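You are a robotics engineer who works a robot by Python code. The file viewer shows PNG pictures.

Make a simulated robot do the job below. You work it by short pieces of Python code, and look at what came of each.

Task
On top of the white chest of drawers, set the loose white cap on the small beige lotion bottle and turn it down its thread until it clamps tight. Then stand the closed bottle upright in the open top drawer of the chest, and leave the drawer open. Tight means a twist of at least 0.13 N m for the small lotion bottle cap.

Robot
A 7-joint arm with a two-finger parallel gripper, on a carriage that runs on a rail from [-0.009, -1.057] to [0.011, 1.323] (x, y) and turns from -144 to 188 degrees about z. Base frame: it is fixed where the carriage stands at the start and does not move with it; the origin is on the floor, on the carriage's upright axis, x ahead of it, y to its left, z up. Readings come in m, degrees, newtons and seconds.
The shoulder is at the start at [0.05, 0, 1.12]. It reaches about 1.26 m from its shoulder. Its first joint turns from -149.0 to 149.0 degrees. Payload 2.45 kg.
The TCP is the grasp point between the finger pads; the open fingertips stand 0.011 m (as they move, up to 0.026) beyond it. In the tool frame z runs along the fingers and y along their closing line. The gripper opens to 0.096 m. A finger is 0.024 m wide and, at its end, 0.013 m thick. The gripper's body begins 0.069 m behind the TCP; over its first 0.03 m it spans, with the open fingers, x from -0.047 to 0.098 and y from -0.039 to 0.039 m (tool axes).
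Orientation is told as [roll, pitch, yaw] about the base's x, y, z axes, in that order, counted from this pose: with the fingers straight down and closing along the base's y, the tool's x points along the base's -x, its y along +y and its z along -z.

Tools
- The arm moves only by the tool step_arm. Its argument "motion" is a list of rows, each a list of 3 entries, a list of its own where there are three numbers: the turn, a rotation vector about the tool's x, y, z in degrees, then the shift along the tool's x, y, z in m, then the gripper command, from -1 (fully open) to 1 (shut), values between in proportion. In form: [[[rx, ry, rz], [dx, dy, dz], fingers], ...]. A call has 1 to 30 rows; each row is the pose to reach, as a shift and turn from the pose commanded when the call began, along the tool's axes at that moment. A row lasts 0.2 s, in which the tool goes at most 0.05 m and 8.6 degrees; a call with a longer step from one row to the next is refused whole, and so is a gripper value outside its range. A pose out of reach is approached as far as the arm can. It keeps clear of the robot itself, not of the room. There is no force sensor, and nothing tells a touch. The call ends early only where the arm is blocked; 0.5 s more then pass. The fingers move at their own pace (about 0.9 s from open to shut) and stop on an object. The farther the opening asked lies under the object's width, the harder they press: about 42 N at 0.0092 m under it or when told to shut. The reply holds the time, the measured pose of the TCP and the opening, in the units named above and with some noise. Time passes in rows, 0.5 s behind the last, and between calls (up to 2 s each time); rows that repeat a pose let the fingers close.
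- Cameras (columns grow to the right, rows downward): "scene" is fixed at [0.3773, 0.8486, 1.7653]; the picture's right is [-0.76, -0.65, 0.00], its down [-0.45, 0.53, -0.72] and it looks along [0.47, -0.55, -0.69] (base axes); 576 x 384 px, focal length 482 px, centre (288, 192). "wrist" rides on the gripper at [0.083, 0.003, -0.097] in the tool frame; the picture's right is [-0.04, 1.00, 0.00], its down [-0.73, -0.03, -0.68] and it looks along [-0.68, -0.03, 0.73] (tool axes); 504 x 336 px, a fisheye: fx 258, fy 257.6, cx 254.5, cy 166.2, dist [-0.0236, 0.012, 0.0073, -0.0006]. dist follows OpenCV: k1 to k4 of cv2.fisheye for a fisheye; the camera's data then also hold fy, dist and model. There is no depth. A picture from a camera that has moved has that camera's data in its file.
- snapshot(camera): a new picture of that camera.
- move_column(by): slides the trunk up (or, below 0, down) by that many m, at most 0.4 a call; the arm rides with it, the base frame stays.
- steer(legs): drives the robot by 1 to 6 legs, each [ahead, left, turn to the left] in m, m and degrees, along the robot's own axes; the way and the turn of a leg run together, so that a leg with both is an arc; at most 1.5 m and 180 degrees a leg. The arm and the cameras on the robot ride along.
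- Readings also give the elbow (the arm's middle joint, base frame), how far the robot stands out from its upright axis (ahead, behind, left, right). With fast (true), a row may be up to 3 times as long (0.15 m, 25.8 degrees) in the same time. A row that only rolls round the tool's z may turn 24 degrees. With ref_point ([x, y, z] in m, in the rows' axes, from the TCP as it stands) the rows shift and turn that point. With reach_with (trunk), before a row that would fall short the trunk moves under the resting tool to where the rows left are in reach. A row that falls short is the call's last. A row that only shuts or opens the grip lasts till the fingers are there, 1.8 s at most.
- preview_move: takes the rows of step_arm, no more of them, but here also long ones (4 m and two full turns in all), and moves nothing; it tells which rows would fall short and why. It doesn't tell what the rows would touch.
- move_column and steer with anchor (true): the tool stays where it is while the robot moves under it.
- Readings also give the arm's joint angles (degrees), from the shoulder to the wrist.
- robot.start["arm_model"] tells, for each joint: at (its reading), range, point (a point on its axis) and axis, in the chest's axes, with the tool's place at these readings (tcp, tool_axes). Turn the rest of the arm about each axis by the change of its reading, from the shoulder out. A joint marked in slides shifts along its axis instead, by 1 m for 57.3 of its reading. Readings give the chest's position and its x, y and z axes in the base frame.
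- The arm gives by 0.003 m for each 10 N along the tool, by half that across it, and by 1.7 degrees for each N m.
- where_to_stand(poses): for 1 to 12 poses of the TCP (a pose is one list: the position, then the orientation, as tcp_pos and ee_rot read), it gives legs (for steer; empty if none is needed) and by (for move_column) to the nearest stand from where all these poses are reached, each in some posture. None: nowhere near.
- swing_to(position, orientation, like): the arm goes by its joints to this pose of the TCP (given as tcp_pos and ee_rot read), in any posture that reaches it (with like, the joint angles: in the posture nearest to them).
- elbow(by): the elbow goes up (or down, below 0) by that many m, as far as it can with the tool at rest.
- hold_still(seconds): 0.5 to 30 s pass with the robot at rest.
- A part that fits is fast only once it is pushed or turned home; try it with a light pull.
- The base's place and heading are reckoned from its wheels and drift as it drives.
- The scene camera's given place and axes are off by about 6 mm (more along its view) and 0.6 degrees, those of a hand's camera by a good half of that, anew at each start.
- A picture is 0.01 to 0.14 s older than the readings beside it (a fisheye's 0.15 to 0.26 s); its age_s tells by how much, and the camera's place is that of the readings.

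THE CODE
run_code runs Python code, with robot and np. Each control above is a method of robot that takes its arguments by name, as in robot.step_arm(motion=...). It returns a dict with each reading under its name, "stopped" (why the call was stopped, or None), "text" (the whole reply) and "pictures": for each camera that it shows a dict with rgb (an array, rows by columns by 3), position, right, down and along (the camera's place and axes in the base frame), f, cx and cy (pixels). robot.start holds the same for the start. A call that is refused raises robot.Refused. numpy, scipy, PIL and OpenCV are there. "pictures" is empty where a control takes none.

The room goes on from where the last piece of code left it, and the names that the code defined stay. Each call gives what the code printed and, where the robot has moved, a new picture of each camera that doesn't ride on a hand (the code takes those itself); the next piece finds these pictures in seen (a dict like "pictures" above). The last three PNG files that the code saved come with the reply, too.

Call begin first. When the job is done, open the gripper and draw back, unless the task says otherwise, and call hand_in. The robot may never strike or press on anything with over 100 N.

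Request:
begin()

```text
The code runs in /workdir/runs/start0.
clock: 0.0
tcp_pos: [0.9032, -0.1408, 1.2253]
ee_rot: [0.0, 0.0, 0.0]
grip_width: 0.0958
joint angles: [9.4, 110.4, 13.2, 13.2, 0.0, -110.4, -9.4]
elbow: [0.8106, -0.1226, 1.4053]
trunk travel left (down, up): [-0.625, 0.085]
robot x, y, heading: [0.0003, -0.0011, -0.0]
stands out: [0.949, 0.219, 1.534, 1.268]
chest position: [-0.0001, 0.0002, 1.1203]
chest axes: [[1.0, 0.0, 0.0], [0.0, 1.0, 0.0], [0.0, 0.0, 1.0]]
at 0 s; pictures: scene
```

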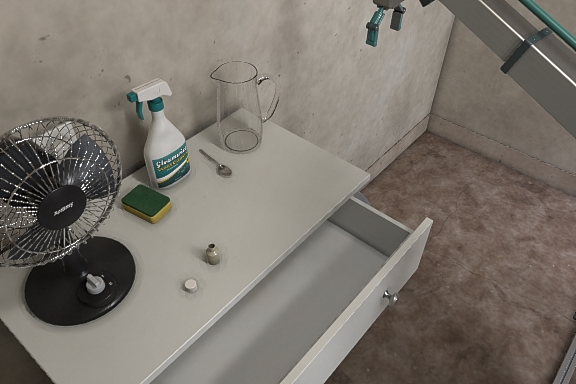

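```python
import pprint
st=robot.start
for k,v in st.items():
    if k not in('pictures',): print(k, ':', v)
from PIL import Image
s=robot.snapshot(camera='scene')['pictures']['scene']
print({k:v for k,v in s.items() if k!='rgb'})
Image.fromarray(s['rgb']).resize((1728,1152),Image.LANCZOS).save('scene.png')
w=robot.snapshot(camera='wrist')['pictures']['wrist']
print({k:v for k,v in w.items() if k!='rgb'})
Image.fromarray(w['rgb']).resize((1512,1008),Image.LANCZOS).save('wrist.png')
```

```text
stopped : None
text : clock: 0.0
tcp_pos: [0.9032, -0.1408, 1.2253]
ee_rot: [0.0, 0.0, 0.0]
grip_width: 0.0958
joint angles: [9.4, 110.4, 13.2, 13.2, 0.0, -110.4, -9.4]
elbow: [0.8106, -0.1226, 1.4053]
trunk travel left (down, up): [-0.625, 0.085]
robot x, y, heading: [0.0003, -0.0011, -0.0]
stands out: [0.949, 0.219, 1.534, 1.268]
chest position: [-0.0001, 0.0002, 1.1203]
chest axes: [[1.0, 0.0, 0.0], [0.0, 1.0, 0.0], [0.0, 0.0, 1.0]]
clock : 0.0
tcp_pos : [0.9032, -0.1408, 1.2253]
ee_rot : [0.0, 0.0, 0.0]
grip_width : 0.0958
joint angles : [9.4, 110.4, 13.2, 13.2, 0.0, -110.4, -9.4]
elbow : [0.8106, -0.1226, 1.4053]
trunk travel left (down, up) : [-0.625, 0.085]
robot x, y, heading : [0.0003, -0.0011, -0.0]
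stands out : [0.949, 0.219, 1.534, 1.268]
chest position : [-0.0001, 0.0002, 1.1203]
chest axes : [[1.0, 0.0, 0.0], [0.0, 1.0, 0.0], [0.0, 0.0, 1.0]]
arm_model : {'at': [9.41, 110.4, 13.23, 13.23, 0.0, -110.4, -9.41], 'range': [[-147.0, 147.0], [38.0, 138.0], [0.0, 17.0], [0.0, 17.0], [-164.0, 164.0], [-115.0, 115.0], [-172.0, 172.0]], 'point': [[0.05, 0.0, -0.13], [0.05, 0.0, 0.0], [0.5779, -0.0875, 0.199], [0.8098, -0.1259, 0.2864], [0.8098, -0.1259, 0.2864], [0.9023, -0.1412, 0.3213], [0.9023, -0.1412, 0.2563]], 'axis': [[0.0, 0.0, -1.0], [-0.1635, -0.9865, 0.0], [0.9247, -0.1532, 0.3486], [0.9247, -0.1532, 0.3486], [0.9247, -0.1532, 0.3486], [-0.1635, -0.9865, 0.0], [0.0, 0.0, -1.0]], 'slides': [False, False, True, True, False, False, False], 'tcp': [0.9023, -0.1412, 0.1047], 'tool_axes': [[-1.0, 0.0, 0.0], [0.0, 1.0, 0.0], [0.0, 0.0, -1.0]]}
{'position': array([0.3773, 0.8486, 1.7653]), 'right': array([-0.762 , -0.6476,  0.    ]), 'down': array([-0.4498,  0.5293, -0.7194]), 'along': array([ 0.4658, -0.5482, -0.6946]), 'f': 482.4, 'cx': 288.0, 'cy': 192.0, 'age_s': 0.096}
{'position': array([ 0.8205, -0.1377,  1.322 ]), 'right': array([4.010e-02, 9.992e-01, 2.000e-04]), 'down': array([ 0.7337, -0.0297,  0.6788]), 'along': array([ 0.6782, -0.0271, -0.7344]), 'f': 258.0, 'cx': 254.5, 'cy': 166.2, 'fy': 257.6, 'dist': array([-0.0236,  0.012 ,  0.0073, -0.0006]), 'model': 'fisheye', 'age_s': 0.177}
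at 0 s; pictures: scene.png, wrist.png
```

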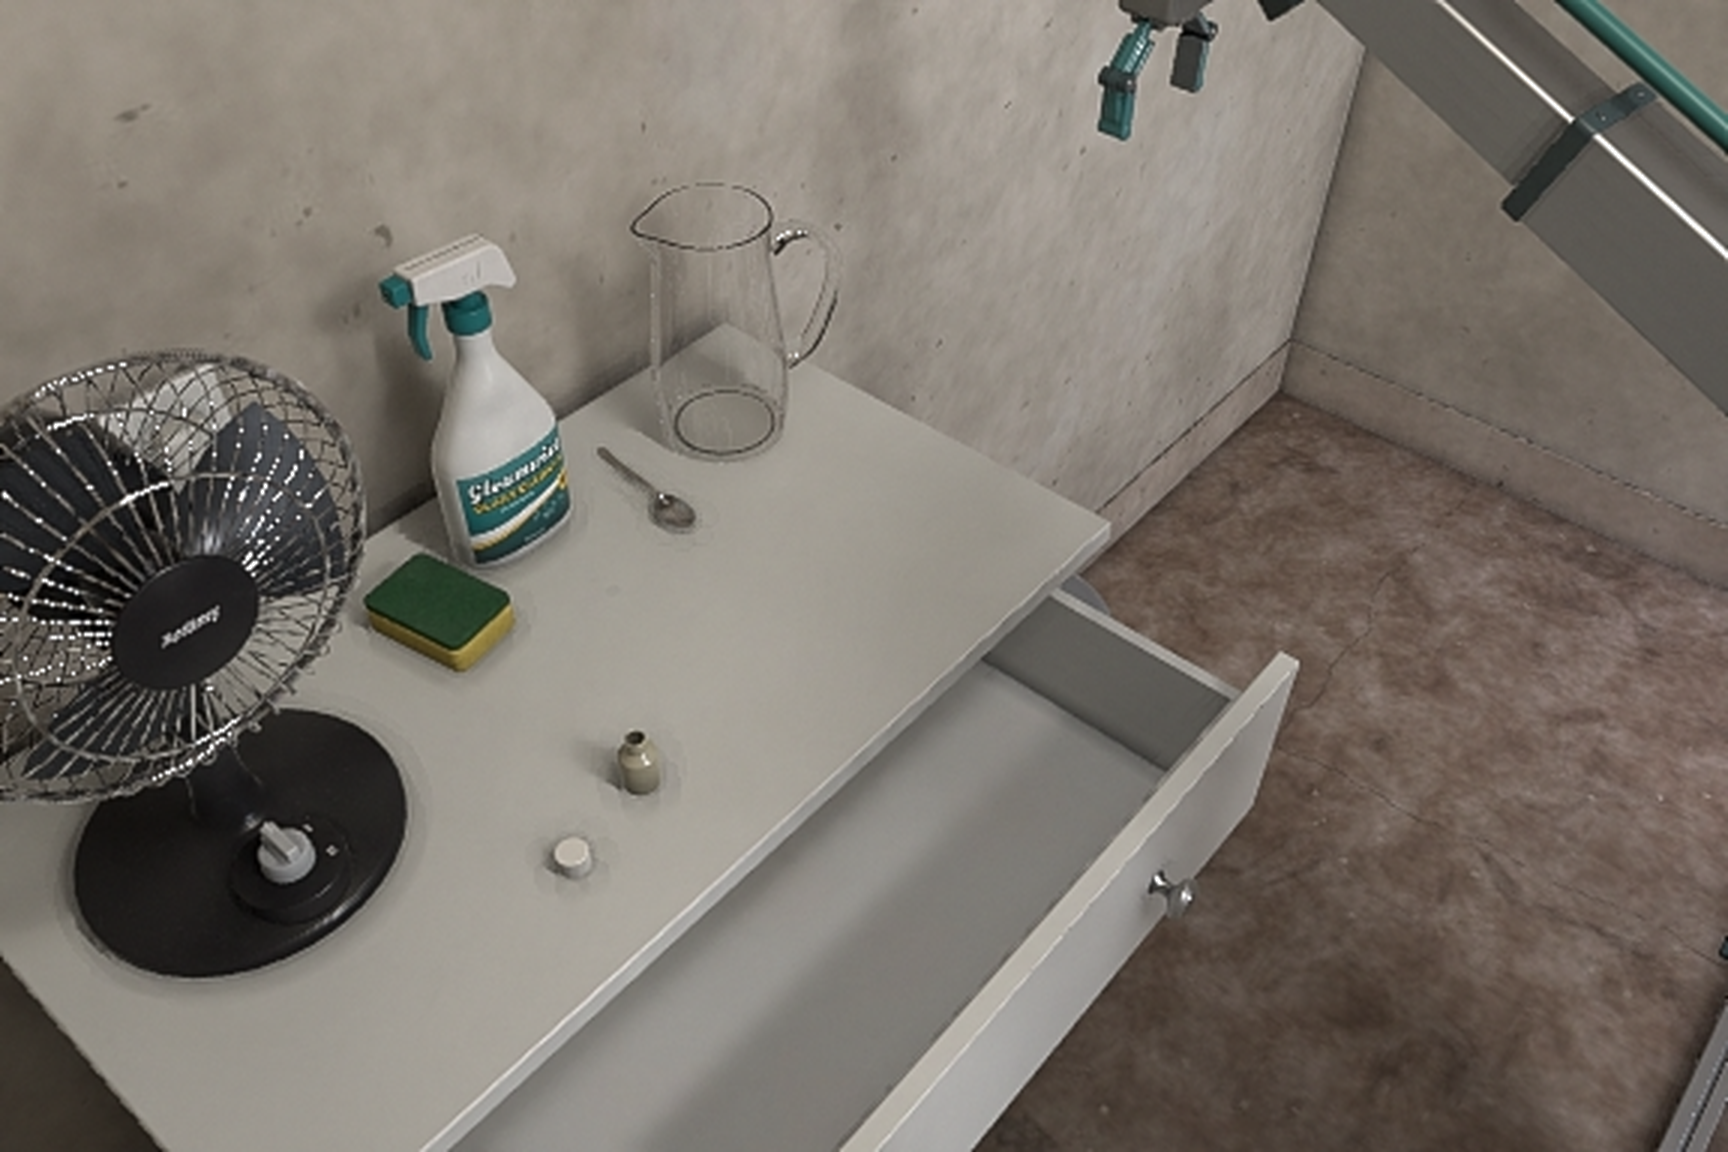

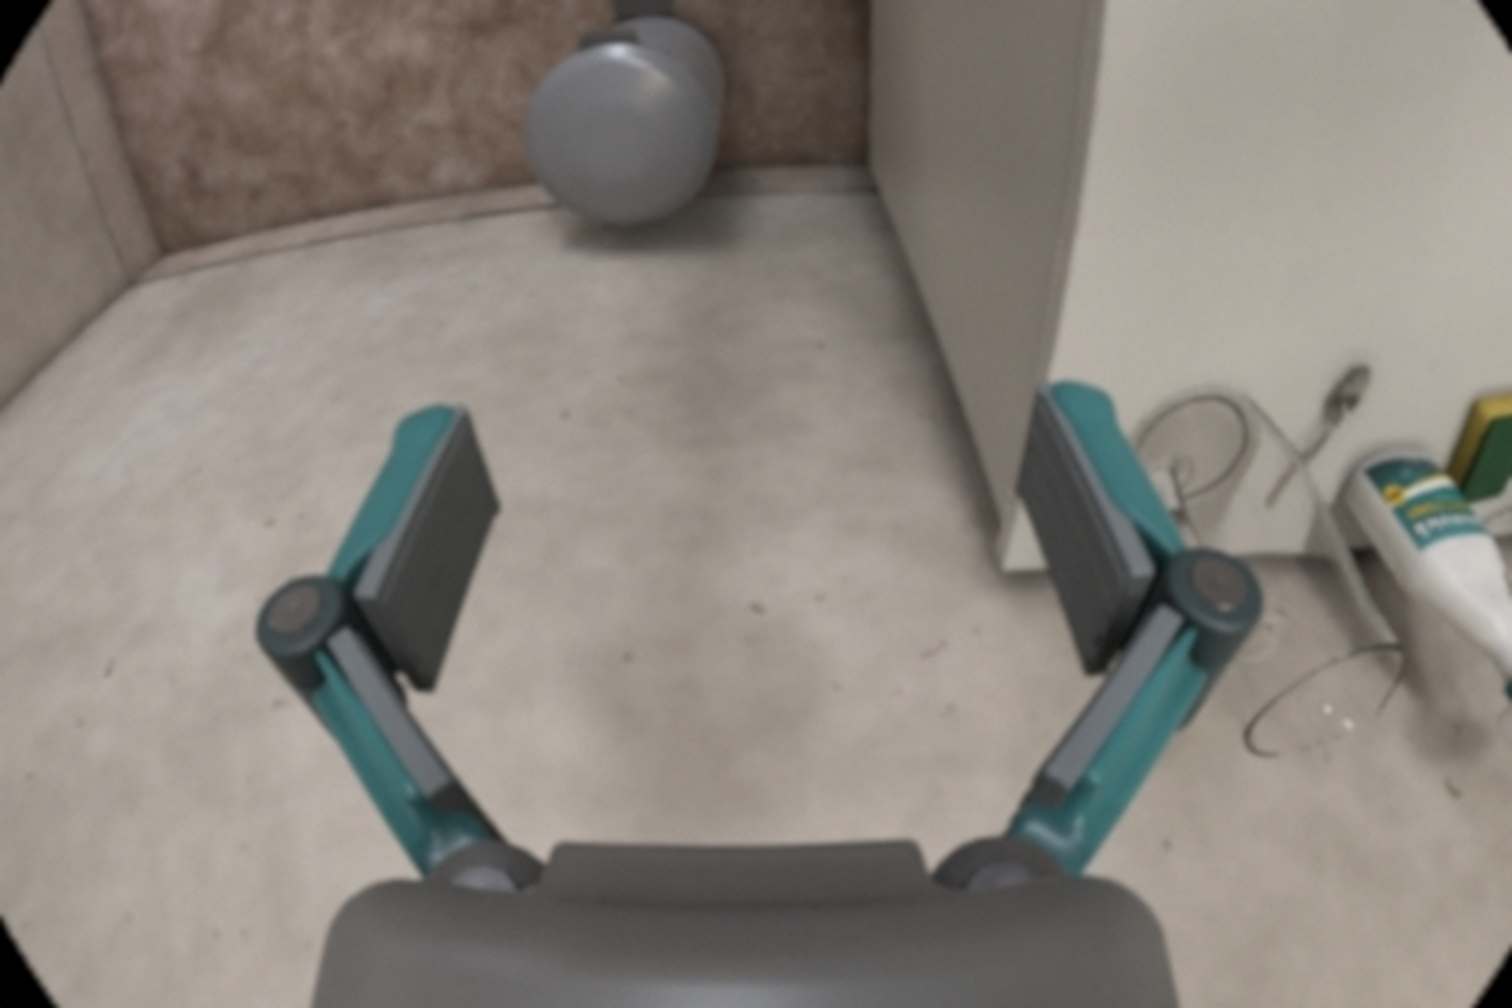

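```python
import cv2
from scipy.spatial.transform import Rotation as Rot
def ray(c,u,v):
    if c.get('model')=='fisheye':
        K=np.array([[c['f'],0,c['cx']],[0,c['fy'],c['cy']],[0,0,1]])
        x=(u-c['cx'])/c['f'];y=(v-c['cy'])/c['fy'];td=np.hypot(x,y);t=td;k=c['dist']
        for i in range(20):
            t=td/(1+k[0]*t**2+k[1]*t**4+k[2]*t**6+k[3]*t**8)
        d=np.array([np.sin(t)*x/td,np.sin(t)*y/td,np.cos(t)])
    else:
        d=np.array([(u-c['cx'])/c['f'],(v-c['cy'])/c['f'],1])
    d=d[0]*c['right']+d[1]*c['down']+d[2]*c['along']
    return np.array(c['position']),d/np.linalg.norm(d)
def proj(c,P):
    P=np.atleast_2d(P)-c['position']
    x=P@c['right'];y=P@c['down'];z=P@c['along']
    if c.get('model')=='fisheye':
        r=np.hypot(x,y);t=np.arctan2(r,z);k=c['dist']
        td=t*(1+k[0]*t**2+k[1]*t**4+k[2]*t**6+k[3]*t**8)
        return np.stack([c['cx']+c['f']*td*x/r,c['cy']+c['fy']*td*y/r],1)
    return np.stack([c['cx']+c['f']*x/z,c['cy']+c['f']*y/z],1)
def tri(rays):
    A=np.zeros((3,3));b=np.zeros(3)
    for o,d in rays:
        M=np.eye(3)-np.outer(d,d);A+=M;b+=M@o
    P=np.linalg.solve(A,b)
    return P,[float(np.linalg.norm(np.cross(P-o,d))) for o,d in rays]
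def onz(c,u,v,z):
    o,d=ray(c,u,v);return o+d*(z-o[2])/d[2]
def p3(u,v,k=3): return ((u+.5)/k-.5,(v+.5)/k-.5)
np.set_printoptions(precision=4,suppress=True)
for a,b in [((725,323),(1003,570)),((674,512),(1348,388)),((602,451),(1270,503)),((724,423),(1195,445))]:
    print(tri([ray(s,*p3(*a)),ray(w,*p3(*b))]))
s0=s;w0=w
```

```text
(array([1.253 , 0.0251, 0.9506]), [0.007322751611709254, 0.00732275161170985])
(array([1.0756, 0.2623, 0.9623]), [0.009648711801273161, 0.009648711801273198])
(array([1.1899, 0.2422, 0.9555]), [0.008387035105057143, 0.00838703510505704])
(array([1.1315, 0.1464, 0.9577]), [0.010141382760204369, 0.010141382760204437])
at 0 s; pictures: none, as the robot has not moved
```

```python
Z=0.955
for n,(u,v,z) in dict(bottle=(639,781,Z),cap=(573,866,Z),corner=(1109,522,Z),edge=(421,1150,Z),backcorner=(725,323,Z),fanbase=(241,843,Z+.01),fanr=(406,800,Z),fanf=(290,955,Z),sponge=(440,630,Z),spray=(512,540,Z),jug=(724,423,Z),drawerfront_corner=(1296,660,Z-.025),drawerfront2=(870,1150,Z-.025),drawerin=(1240,695,Z-.04),left=(165,1150,Z)).items():
    print(n,onz(s,*p3(u,v),z))
print(robot.where_to_stand(poses=[[0.92,0.47,1.0,0,0,0],[0.92,0.55,1.0,0,0,0],[0.72,0.47,0.85,0,0,0]])['text'])
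Image.fromarray(s['rgb'][225:305,165:245]).resize((960,960),Image.BICUBIC).save('crop.png')
```

```text
bottle [0.9081 0.4695 0.955 ]
cap [0.8894 0.5472 0.955 ]
corner [0.8077 0.0259 0.955 ]
edge [0.8087 0.7328 0.955 ]
backcorner [1.2591 0.0239 0.955 ]
fanbase [1.0661 0.6824 0.965 ]
fanr [1.0193 0.5858 0.955 ]
fanf [0.9751 0.7084 0.955 ]
sponge [1.1338 0.468  0.955 ]
spray [1.172  0.3648 0.955 ]
jug [1.1481 0.1388 0.955 ]
drawerfront_corner [0.6192 0.0418 0.93  ]
drawerfront2 [0.6204 0.5579 0.93  ]
drawerin [0.6388 0.0891 0.915 ]
left [0.9202 0.8276 0.955 ]
legs: [[0.0031, 0.3705, 0.0]]
by: 0.0
at 0 s; pictures: scene, crop.png
```

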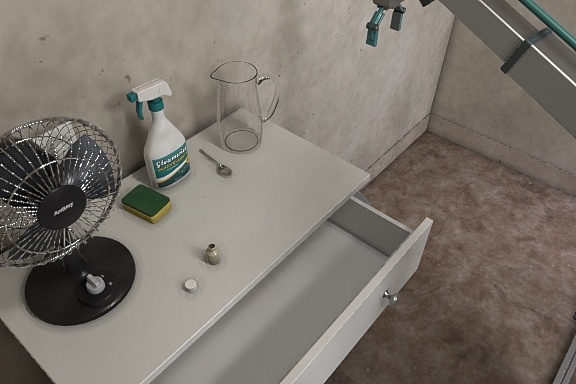

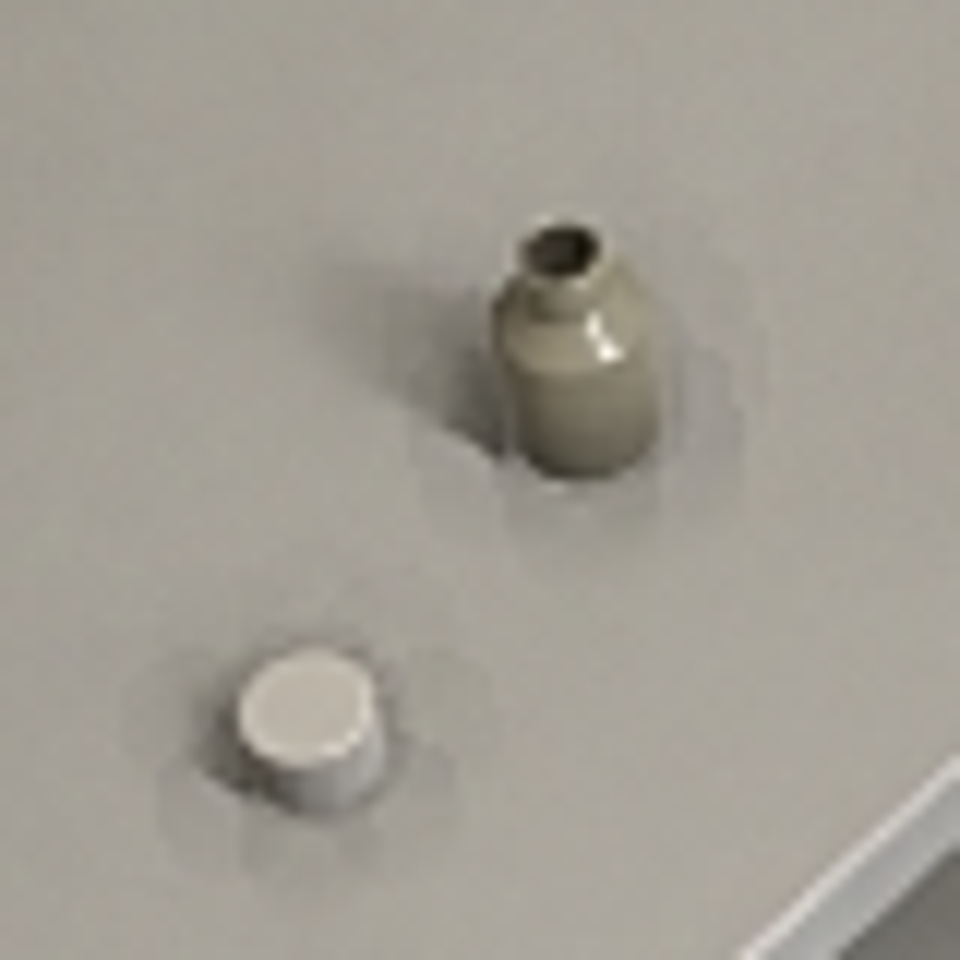

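```python
r=robot.steer(legs=[[0.0034,0.40,0]])
print(r['text'])
w=robot.snapshot(camera='wrist')['pictures']['wrist']
print({k:v for k,v in w.items() if k!='rgb'})
Image.fromarray(w['rgb']).resize((1512,1008),Image.LANCZOS).save('wrist.png')
w1=w
```

```text
clock: 2.9
tcp_pos: [0.9051, 0.2682, 1.2251]
ee_rot: [0.0, 0.0, -0.1]
grip_width: 0.0958
joint angles: [9.4, 110.4, 13.2, 13.2, 0.0, -110.4, -9.4]
elbow: [0.8132, 0.2859, 1.4058]
trunk travel left (down, up): [-0.625, 0.085]
robot x, y, heading: [0.0037, 0.4139, -0.1]
stands out: [0.949, 0.219, 1.122, 1.679]
chest position: [0.0037, 0.413, 1.1202]
chest axes: [[1.0, -0.0014, 0.0002], [0.0014, 1.0, -0.0001], [-0.0002, 0.0001, 1.0]]
{'position': array([0.8228, 0.2725, 1.3212]), 'right': array([ 0.0422,  0.9991, -0.0006]), 'down': array([ 0.7345, -0.0306,  0.6779]), 'along': array([ 0.6772, -0.0291, -0.7351]), 'f': 258.0, 'cx': 254.5, 'cy': 166.2, 'fy': 257.6, 'dist': array([-0.0236,  0.012 ,  0.0073, -0.0006]), 'model': 'fisheye', 'age_s': 0.187}
at 3 s; pictures: scene, wrist.png
```

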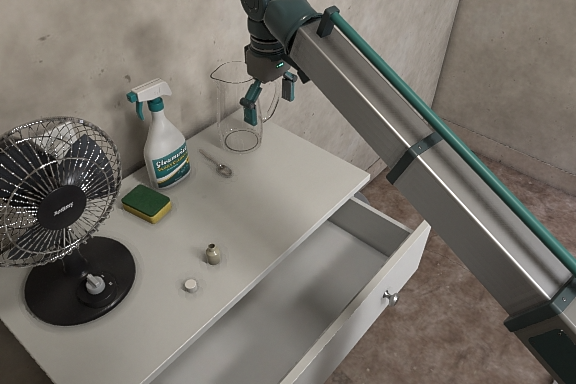

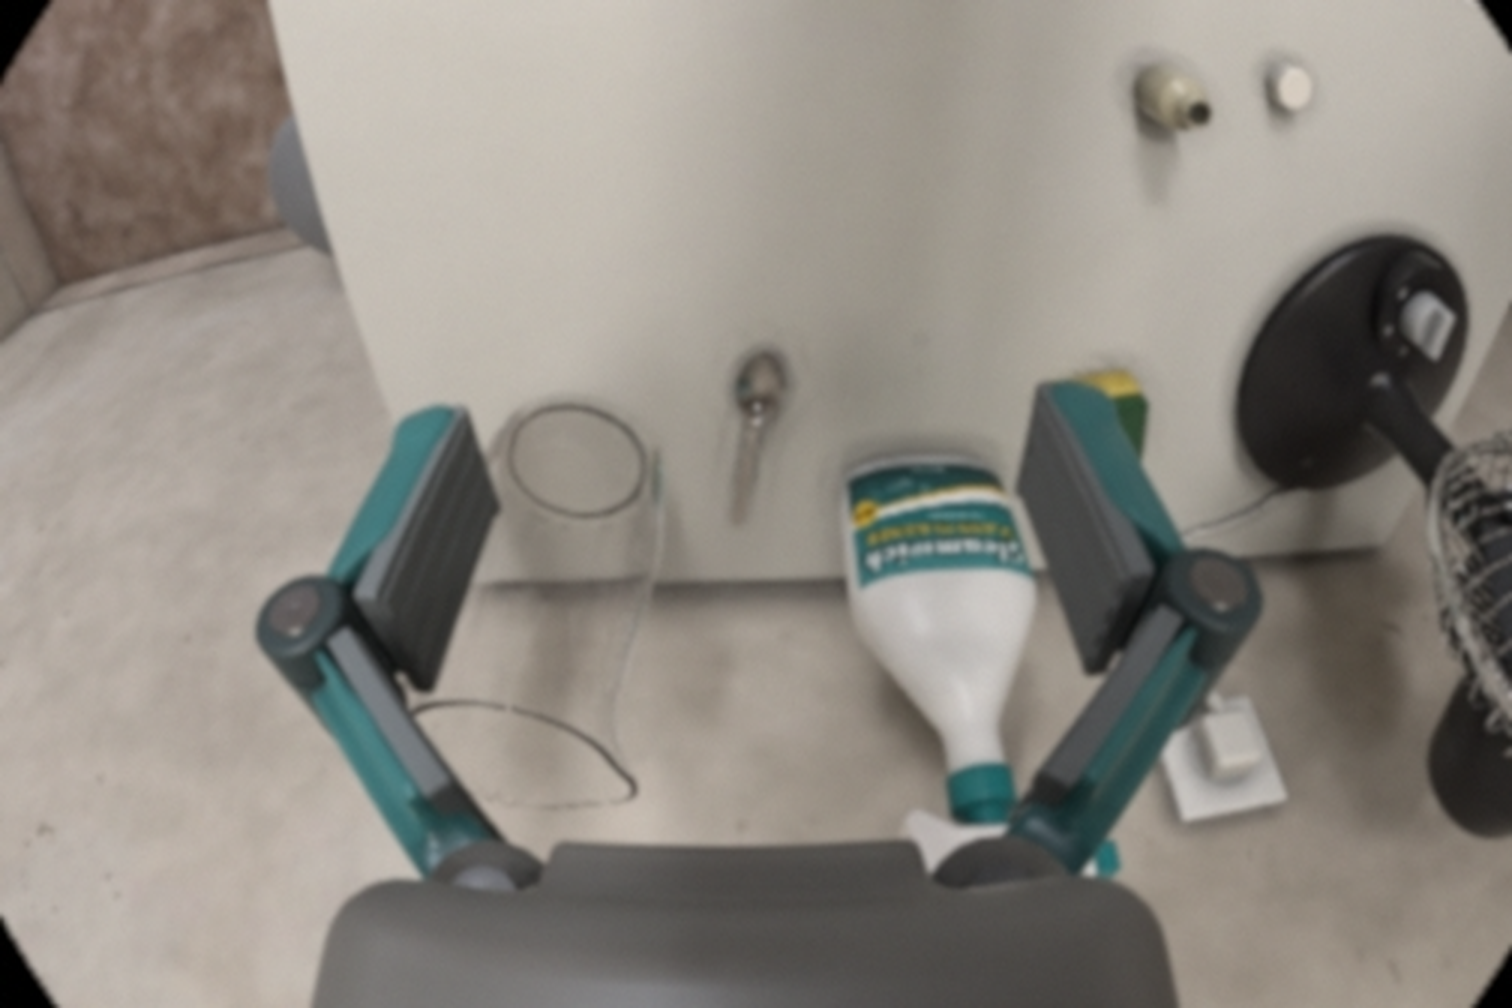

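```python
print(tri([ray(s0,*p3(636,738)),ray(w1,*p3(1199,112))]))
print(tri([ray(s0,*p3(571,852)),ray(w1,*p3(1293,88))]))
print(tri([ray(w0,*p3(1348,388)),ray(w1,*p3(762,385))]))
print(tri([ray(w0,*p3(1270,503)),ray(w1,*p3(738,523))]))
print(tri([ray(w0,*p3(1195,445)),ray(w1,*p3(577,461))]))
for i in range(8):
    r=robot.hold_still(seconds=0.5)
    print(r['clock'],r['tcp_pos'],r['ee_rot'],r['grip_width'],r['joint angles'],r['chest position'],r['robot x, y, heading'])
```

```text
(array([0.896 , 0.4671, 1.004 ]), [0.007588833002724369, 0.007588833002724472])
(array([0.8809, 0.5442, 0.9692]), [0.008060563010340548, 0.008060563010340282])
(array([1.0682, 0.2604, 0.9577]), [0.0008780010927331418, 0.0008780010927330887])
(array([1.1819, 0.2394, 0.9526]), [0.0006877769238266161, 0.0006877769238260644])
(array([1.1206, 0.1422, 0.9561]), [0.0005930787169141503, 0.000593078716913686])
3.4 [0.9053, 0.2683, 1.2249] [0.0, 0.0, -0.1] 0.0958 [9.4, 110.4, 13.2, 13.2, 0.0, -110.4, -9.4] [0.0039, 0.4133, 1.1202] [0.0037, 0.4143, -0.1]
3.9 [0.9053, 0.2684, 1.2249] [0.0, 0.0, -0.1] 0.0958 [9.4, 110.4, 13.2, 13.2, 0.0, -110.4, -9.4] [0.0038, 0.4133, 1.1202] [0.0037, 0.4143, -0.1]
4.4 [0.9053, 0.2683, 1.2249] [0.0, 0.0, -0.1] 0.0958 [9.4, 110.4, 13.2, 13.2, 0.0, -110.4, -9.4] [0.0038, 0.4133, 1.1202] [0.0037, 0.4143, -0.1]
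4.9 [0.9053, 0.2683, 1.2249] [0.0, 0.0, -0.1] 0.0958 [9.4, 110.4, 13.2, 13.2, 0.0, -110.4, -9.4] [0.0038, 0.4133, 1.1202] [0.0037, 0.4143, -0.1]
5.4 [0.9053, 0.2683, 1.2249] [0.0, 0.0, -0.1] 0.0958 [9.4, 110.4, 13.2, 13.2, 0.0, -110.4, -9.4] [0.0038, 0.4133, 1.1202] [0.0037, 0.4143, -0.1]
5.9 [0.9053, 0.2683, 1.2249] [0.0, 0.0, -0.1] 0.0958 [9.4, 110.4, 13.2, 13.2, 0.0, -110.4, -9.4] [0.0038, 0.4133, 1.1202] [0.0037, 0.4143, -0.1]
6.4 [0.9053, 0.2683, 1.2249] [0.0, 0.0, -0.1] 0.0958 [9.4, 110.4, 13.2, 13.2, 0.0, -110.4, -9.4] [0.0038, 0.4133, 1.1202] [0.0037, 0.4143, -0.1]
6.9 [0.9053, 0.2683, 1.2249] [0.0, 0.0, -0.1] 0.0958 [9.4, 110.4, 13.2, 13.2, 0.0, -110.4, -9.4] [0.0038, 0.4133, 1.1202] [0.0037, 0.4143, -0.1]
at 7 s; pictures: scene
```

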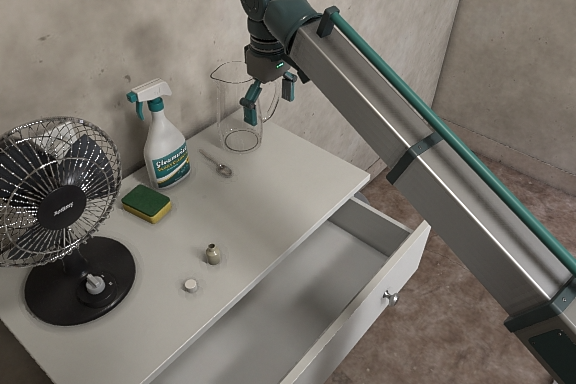

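```python
R0=np.diag([-1.,1,-1])
def RR(yaw=0,pitch=0,roll=0): return Rot.from_euler('xyz',[roll,pitch,yaw],degrees=True).as_matrix()@R0
def Rmeas(r): return RR(r['ee_rot'][2],r['ee_rot'][1],r['ee_rot'][0])
class S: pass
S.P=np.array(r['tcp_pos']);S.R=Rmeas(r);S.g=-1.;S.last=r
def brief(r): print('t',r['clock'],'tcp',r['tcp_pos'],'rot',r['ee_rot'],'w',r['grip_width'],'q',r['joint angles'],'chestz',r['chest position'][2],'| cmd',S.P,'STOP:' if r['stopped'] else '',r['stopped'] or '')
def send(poses,show=True):
    # poses: list of (P,R,g) in base frame
    r=None
    for i in range(0,len(poses),30):
        ch=poses[i:i+30]
        rows=[[[float(a) for a in Rot.from_matrix(S.R.T@R).as_rotvec(degrees=True)],[float(a) for a in S.R.T@(P-S.P)],float(g)] for P,R,g in ch]
        r=robot.step_arm(motion=rows);S.last=r
        if r['stopped']:
            S.P=np.array(r['tcp_pos']);S.R=Rmeas(r);S.g=ch[-1][2];print(r['text']);break
        S.P,S.R,S.g=np.array(ch[-1][0]),ch[-1][1],ch[-1][2]
    if show: brief(r)
    return r
def go(P=None,R=None,g=None,v=0.03,w=8,hold=1,show=True):
    P=S.P if P is None else np.array(P,float);R=S.R if R is None else R;g=S.g if g is None else g
    rv=Rot.from_matrix(S.R.T@R).as_rotvec(degrees=True)
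    n=max(1,int(np.ceil(max(np.linalg.norm(P-S.P)/v,np.linalg.norm(rv)/w))))
    ps=[(S.P+(P-S.P)*k/n,S.R@Rot.from_rotvec(rv*k/n,degrees=True).as_matrix(),g) for k in range(1,n+1)]
    ps+= [ps[-1]]*hold
    return send(ps,show)
def snap(cam='wrist'):
    r=robot.snapshot(camera=cam);c=dict(r['pictures'][cam]);c['r']=S.last;c['cmdP']=S.P.copy();c['cmdR']=S.R.copy();return c
def save(c,name='wrist.png',k=3,box=None):
    im=c['rgb'] if isinstance(c,dict) else c
    if box: im=im[box[1]:box[3],box[0]:box[2]]
    Image.fromarray(im).resize((im.shape[1]*k,im.shape[0]*k),Image.BICUBIC).save(name)
r=go([0.86,0.43,1.16],RR(0))
print(r['text'], r['pictures'].keys())
w2=snap();save(w2)
```

```text
t 9.1 tcp [0.8604, 0.4322, 1.1616] rot [0.0, 0.0, -0.1] w 0.0958 q [-1.5, 107.7, 11.1, 11.1, 0.0, -107.7, 1.5] chestz 1.1202 | cmd [0.86 0.43 1.16]  
clock: 9.1
tcp_pos: [0.8604, 0.4322, 1.1616]
ee_rot: [0.0, 0.0, -0.1]
grip_width: 0.0958
joint angles: [-1.5, 107.7, 11.1, 11.1, 0.0, -107.7, 1.5]
elbow: [0.7647, 0.4309, 1.3476]
joints allow a turn about the tool's z of: [170.0, -170.0]
trunk travel left (down, up): [-0.625, 0.085]
robot x, y, heading: [0.0037, 0.4143, -0.1]
stands out: [0.904, 0.219, 1.122, 1.68]
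chest position: [0.0038, 0.4134, 1.1202]
chest axes: [[1.0, -0.0015, 0.0], [0.0015, 1.0, -0.0001], [0.0, 0.0001, 1.0]] dict_keys([])
at 9 s; pictures: scene, wrist.png
```

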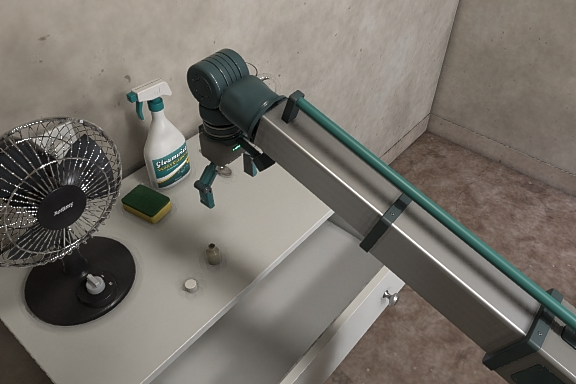

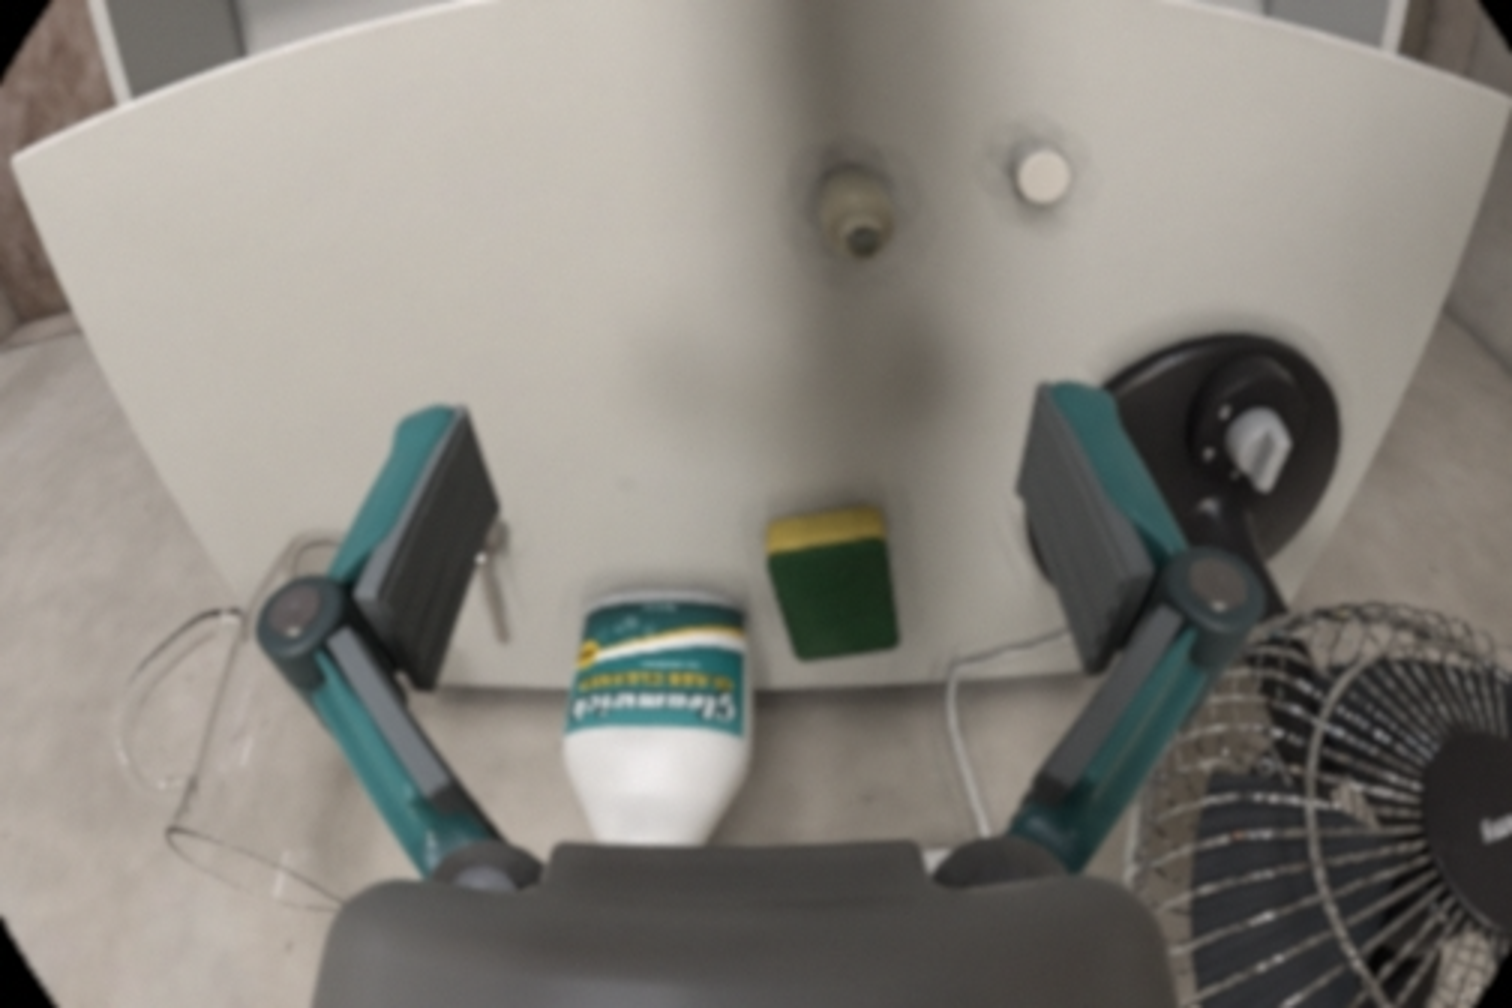

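```python
print('hub',tri([ray(s0,*p3(212,612)),ray(w2,*p3(1487,832))]))
print('hub edge',tri([ray(s0,*p3(257,590)),ray(w2,*p3(1422,815))]))
print('cage edge',tri([ray(s0,*p3(365,520)),ray(w2,*p3(1135,850))]))
print('ring',tri([ray(s0,*p3(310,545)),ray(w2,*p3(1311,800))]))
print('mouth',tri([ray(w2,*p3(863,240)),ray(w1,*p3(1199,112))]))
print('cap',tri([ray(w2,*p3(1043,177)),ray(w1,*p3(1293,88))]))
print('corner',onz(w2,*p3(14,160),.955),onz(w2,*p3(1511,100),.955))
r=go([0.85,0.46,1.07])
w3=snap();save(w3)
```

```text
hub (array([0.9799, 0.6662, 1.2209]), [0.005775318938773641, 0.005775318938773931])
hub edge (array([0.984 , 0.6394, 1.2094]), [0.009482979359278387, 0.009482979359278285])
cage edge (array([1.026 , 0.55  , 1.1797]), [0.005810848157024733, 0.005810848157024506])
ring (array([0.9969, 0.5992, 1.1963]), [0.017192674044937017, 0.01719267404493682])
mouth (array([0.8905, 0.4661, 0.9984]), [0.00044675804775442943, 0.000446758047754309])
cap (array([0.8753, 0.5443, 0.9627]), [0.0008176147448995257, 0.000817614744899638])
corner [0.7922 0.0325 0.955 ] [0.7954 0.8161 0.955 ]
t 10.4 tcp [0.8509, 0.4616, 1.0691] rot [0.0, 0.0, -0.1] w 0.0958 q [-3.7, 101.7, 10.2, 10.2, 0.0, -101.7, 3.7] chestz 1.1202 | cmd [0.85 0.46 1.07]
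at 10 s; pictures: scene, wrist.png
```

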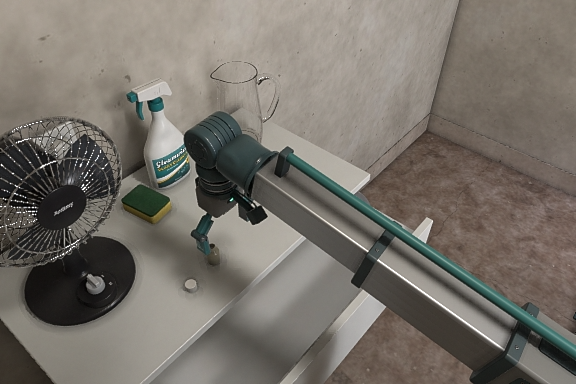

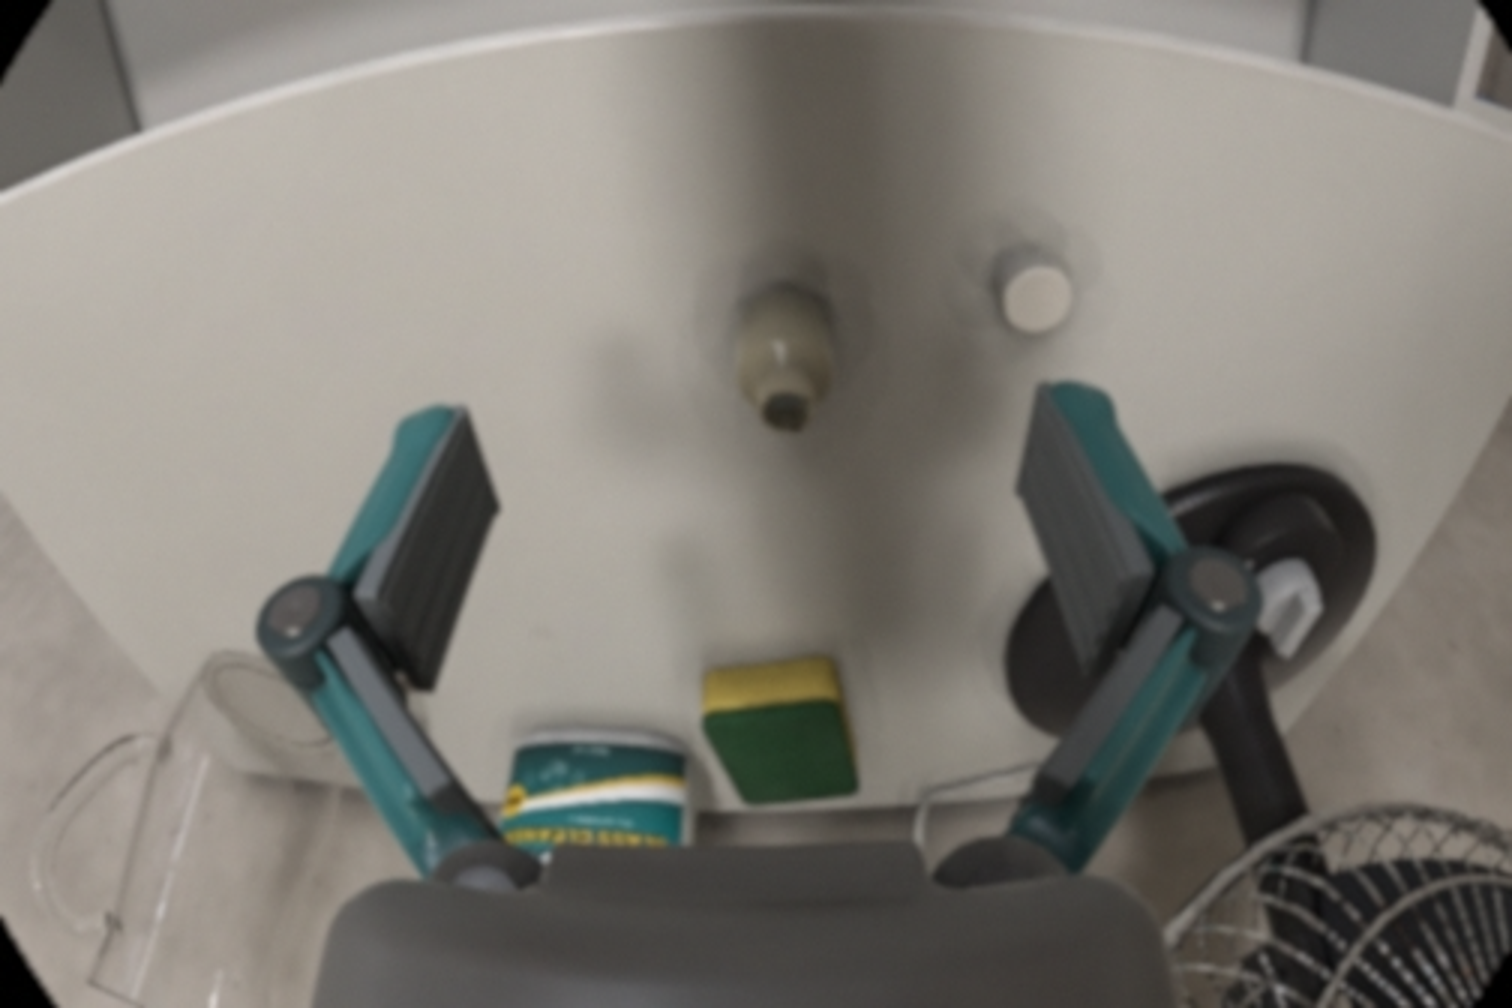

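```python
views=[w1,w2,w3]
for P,yaw in [([0.89,0.466,1.045],0),([0.885,0.466,1.045],-55),([0.89,0.466,1.045],45),([0.89,0.466,1.045],90),([0.885,0.466,1.045],130)]:
    go(P,RR(yaw),hold=3)
    views.append(snap())
def sheet(ims,name,k=1,cols=3):
    h,w_=ims[0].shape[:2];rows=(len(ims)+cols-1)//cols
    A=np.zeros((rows*h,cols*w_,3),np.uint8)
    for i,im in enumerate(ims): A[(i//cols)*h:(i//cols+1)*h,(i%cols)*w_:(i%cols+1)*w_]=im
    Image.fromarray(A).resize((A.shape[1]*k,A.shape[0]*k),Image.BICUBIC).save(name)
sheet([v['rgb'] for v in views[2:]],'sheet.png')
```

```text
t 11.5 tcp [0.8896, 0.4666, 1.0442] rot [0.0, 0.0, -0.1] w 0.0958 q [-3.8, 99.6, 11.2, 11.2, 0.0, -99.6, 3.8] chestz 1.1202 | cmd [0.89  0.466 1.045]  
t 13.6 tcp [0.8872, 0.4668, 1.046] rot [-0.1, 0.0, -54.9] w 0.0958 q [-3.9, 99.6, 11.1, 11.1, 0.0, -99.7, 58.8] chestz 1.1202 | cmd [0.885 0.466 1.045]  
t 16.9 tcp [0.8901, 0.4656, 1.0446] rot [-0.1, 0.0, 45.2] w 0.0958 q [-3.8, 99.6, 11.2, 11.2, 0.0, -99.6, -41.5] chestz 1.1202 | cmd [0.89  0.466 1.045]  
t 18.8 tcp [0.8898, 0.4661, 1.0448] rot [0.1, 0.0, 90.1] w 0.0958 q [-3.8, 99.6, 11.2, 11.2, 0.0, -99.7, -86.3] chestz 1.1202 | cmd [0.89  0.466 1.045]  
t 20.5 tcp [0.8846, 0.4665, 1.0452] rot [0.0, 0.0, 129.9] w 0.0958 q [-3.9, 99.6, 11.0, 11.0, -0.1, -99.7, -126.2] chestz 1.1202 | cmd [0.885 0.466 1.045]
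at 21 s; pictures: scene, sheet.png
```

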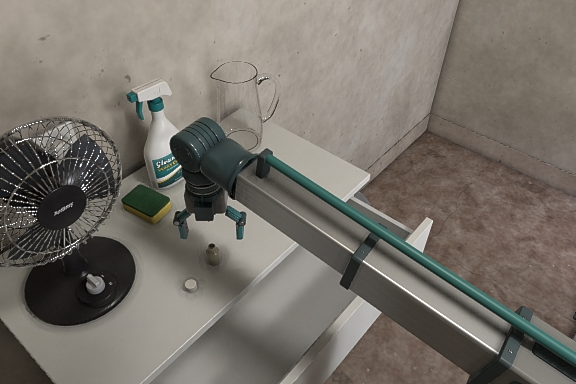

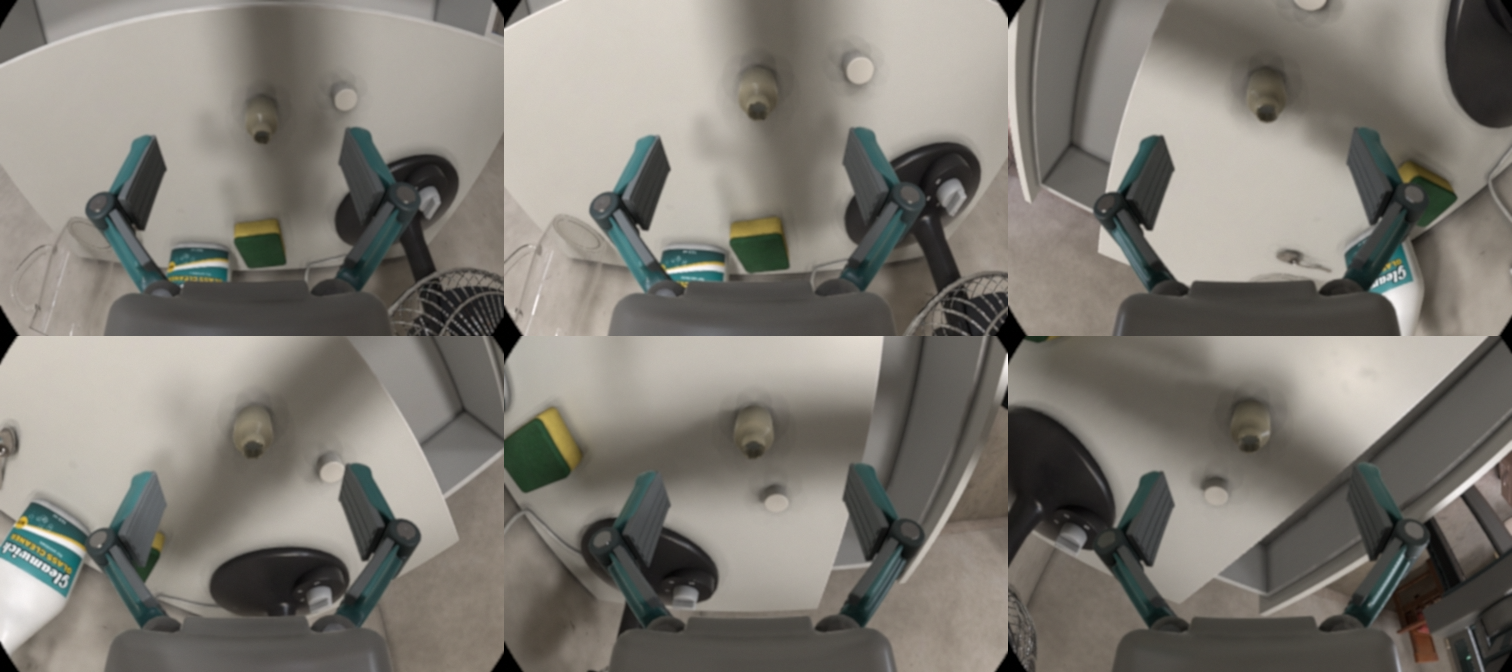

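```python
M=np.array([0.8905,0.4661,0.9984]);C=np.array([0.8753,0.5443,0.9627])
def crop(c,uv,h=32,k=6,mark=None):
    u0,v0=int(round(uv[0]))-h,int(round(uv[1]))-h
    im=cv2.copyMakeBorder(c['rgb'],200,200,200,200,cv2.BORDER_CONSTANT)[v0+200:v0+200+2*h,u0+200:u0+200+2*h]
    im=cv2.resize(im,None,fx=k,fy=k,interpolation=cv2.INTER_CUBIC)
    if mark is not None:
        for m in np.atleast_2d(mark):
            cv2.circle(im,(int(round((m[0]-u0+.5)*k-.5)),int(round((m[1]-v0+.5)*k-.5))),1,(255,0,0),-1)
    return im
sheet([crop(v,proj(v,M)[0]-[0,10],h=36,k=5,mark=proj(v,M)) for v in views],'sheet.png',cols=4)
sheet([crop(v,proj(v,C)[0],h=24,k=7,mark=proj(v,C)) for v in views],'sheet2.png',cols=4)
```

```text
at 21 s; pictures: sheet.png, sheet2.png
```

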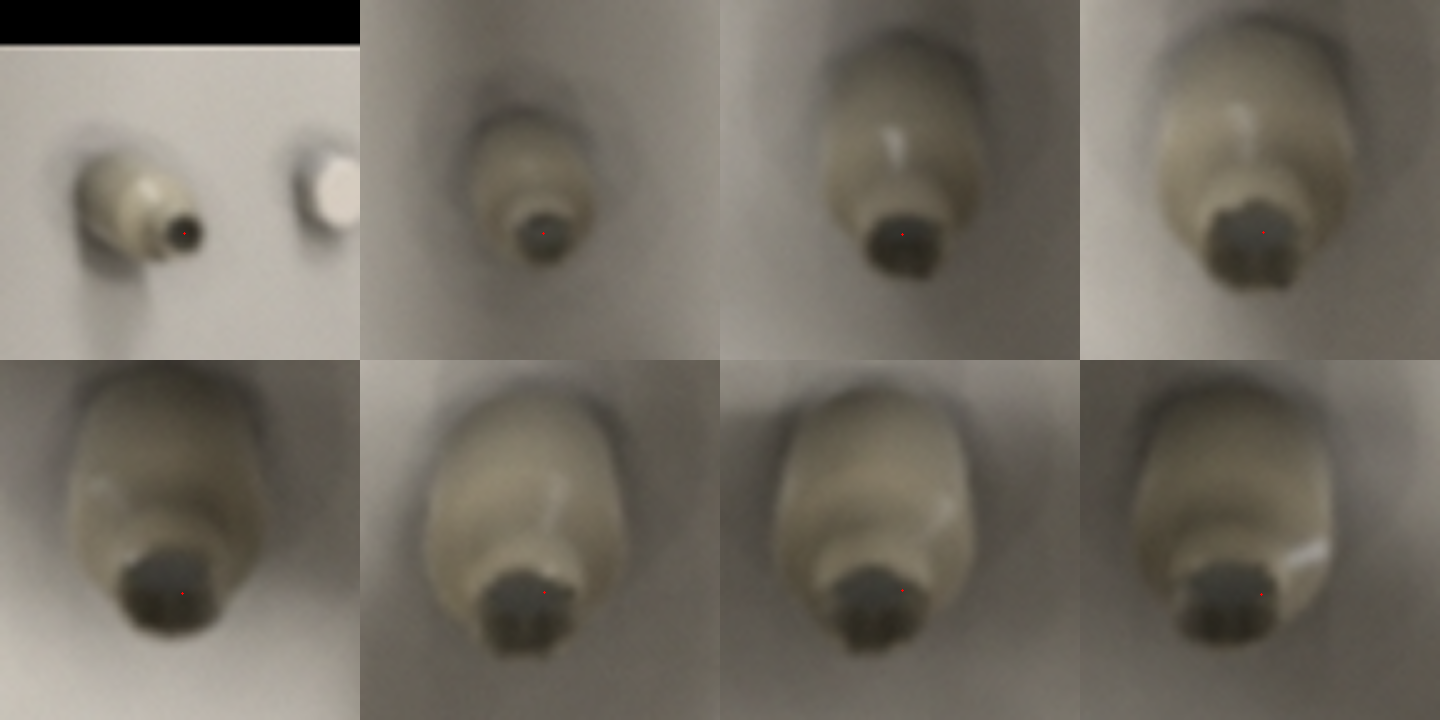

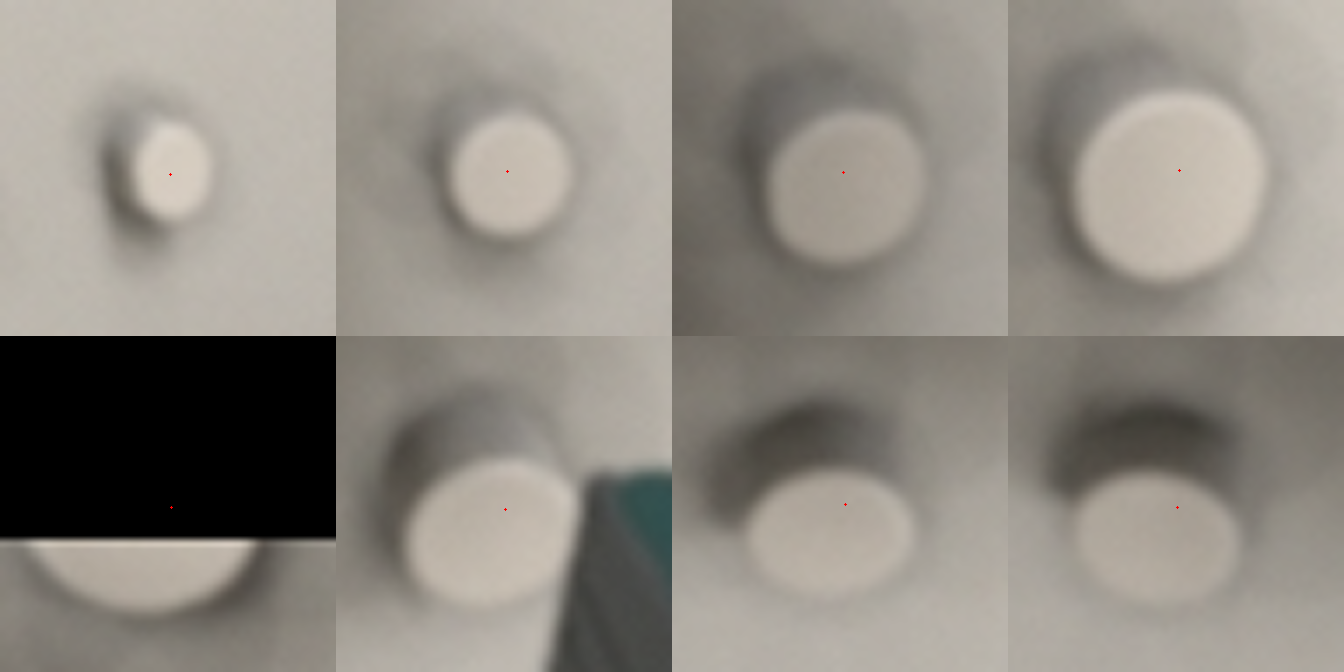

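```python
from scipy.optimize import least_squares
def uncrop(uv,xy,h,k):
    u0,v0=int(round(uv[0]))-h,int(round(uv[1]))-h
    return np.array([u0+(xy[0]+.5)/k-.5,v0+(xy[1]+.5)/k-.5])
mo={0:(184,233),1:(184,238),2:(183,245),3:(172,246),4:(168,230),5:(166,251),6:(157,248),7:(147,243)}
co={0:(172,172),1:(174,175),2:(175,187),3:(162,185),5:(156,197),6:(159,197),7:(149,202)}
obs=[(views[i],0,uncrop(proj(views[i],M)[0]-[0,10],xy,36,5)) for i,xy in mo.items()]+[(views[i],1,uncrop(proj(views[i],C)[0],xy,24,7)) for i,xy in co.items()]
def camR(c): return np.stack([c['right'],c['down'],c['along']],1)
def corr(c,x):
    Rc=camR(c);c2=dict(c);c2['position']=c['position']+Rc@x[:3]
    R2=Rc@Rot.from_rotvec(x[3:6]).as_matrix();c2['right'],c2['down'],c2['along']=R2.T
    return c2
# nominal mount in tool frame
mp=np.mean([Rmeas(v['r']).T@(v['position']-np.array(v['r']['tcp_pos'])) for v in views[1:]],0)
mR=Rot.from_matrix([Rmeas(v['r']).T@camR(v) for v in views[1:]]).mean().as_matrix()
print(mp,mR)
for v in views[1:]: print(Rmeas(v['r']).T@(v['position']-np.array(v['r']['tcp_pos'])))
toolcam=dict(w1);toolcam['position']=mp;toolcam['right'],toolcam['down'],toolcam['along']=mR.T
def res(x):
    o=[]
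    for c,j,uv in obs: o+=list((proj(corr(c,x),x[6+3*j:9+3*j])[0]-uv)/0.5)
    o+=list(x[:3]/0.0035)+list(x[3:6]/np.radians(.35))
    return np.array(o)
so=least_squares(res,np.r_[np.zeros(6),M,C],x_scale=1e-3)
X=so.x;print(X[:3],np.degrees(X[3:6]),X[6:]);print(so.fun.round(1))
print('sd',np.sqrt(np.diag(np.linalg.inv(so.jac.T@so.jac))))
tips=np.array([[.012,-.0479,.011],[-.012,-.0479,.011],[.012,.0479,.011],[-.012,.0479,.011]])
print(proj(toolcam,tips)*3+1,proj(corr(toolcam,X),tips)*3+1)
```

```text
[ 0.0826  0.0027 -0.0967] [[-0.0401 -0.7335 -0.6785]
 [ 0.9992 -0.0293 -0.0273]
 [ 0.0002 -0.6791  0.7341]]
[ 0.0831  0.0033 -0.096 ]
[ 0.0817  0.0043 -0.0973]
[ 0.0812  0.0026 -0.0975]
[ 0.084   0.0017 -0.096 ]
[ 0.0817  0.0022 -0.0965]
[ 0.0833  0.0023 -0.0974]
[ 0.0835  0.0029 -0.096 ]
[ 0.0043 -0.0004 -0.0006] [ 0.1104 -0.6197  0.3578] [0.8913 0.4678 0.9983 0.8757 0.5453 0.9659]
[-0.3 -0.2 -1.3  0.7 -1.9 -0.9  0.7 -1.2  1.7  1.   0.7 -0.3 -0.7 -0.
 -0.3  1.4  1.3 -0.2 -0.6  1.1 -1.7 -0.   0.9 -0.3  1.6  0.1 -0.2 -0.5
 -0.5 -0.7  1.2 -0.1 -0.2  0.3 -1.8  1. ]
sd [0.0005 0.0025 0.0027 0.0031 0.0031 0.0024 0.0002 0.0002 0.0037 0.0004
 0.0006 0.0038]
[[ 491.6552  386.4772]
 [ 522.9058  488.1368]
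 [1043.0225  368.42  ]
 [1020.6205  473.3254]] [[ 478.0332  393.4773]
 [ 511.5331  493.378 ]
 [1026.189   369.9938]
 [1006.6862  475.3269]]
at 21 s; pictures: none, as the robot has not moved
```

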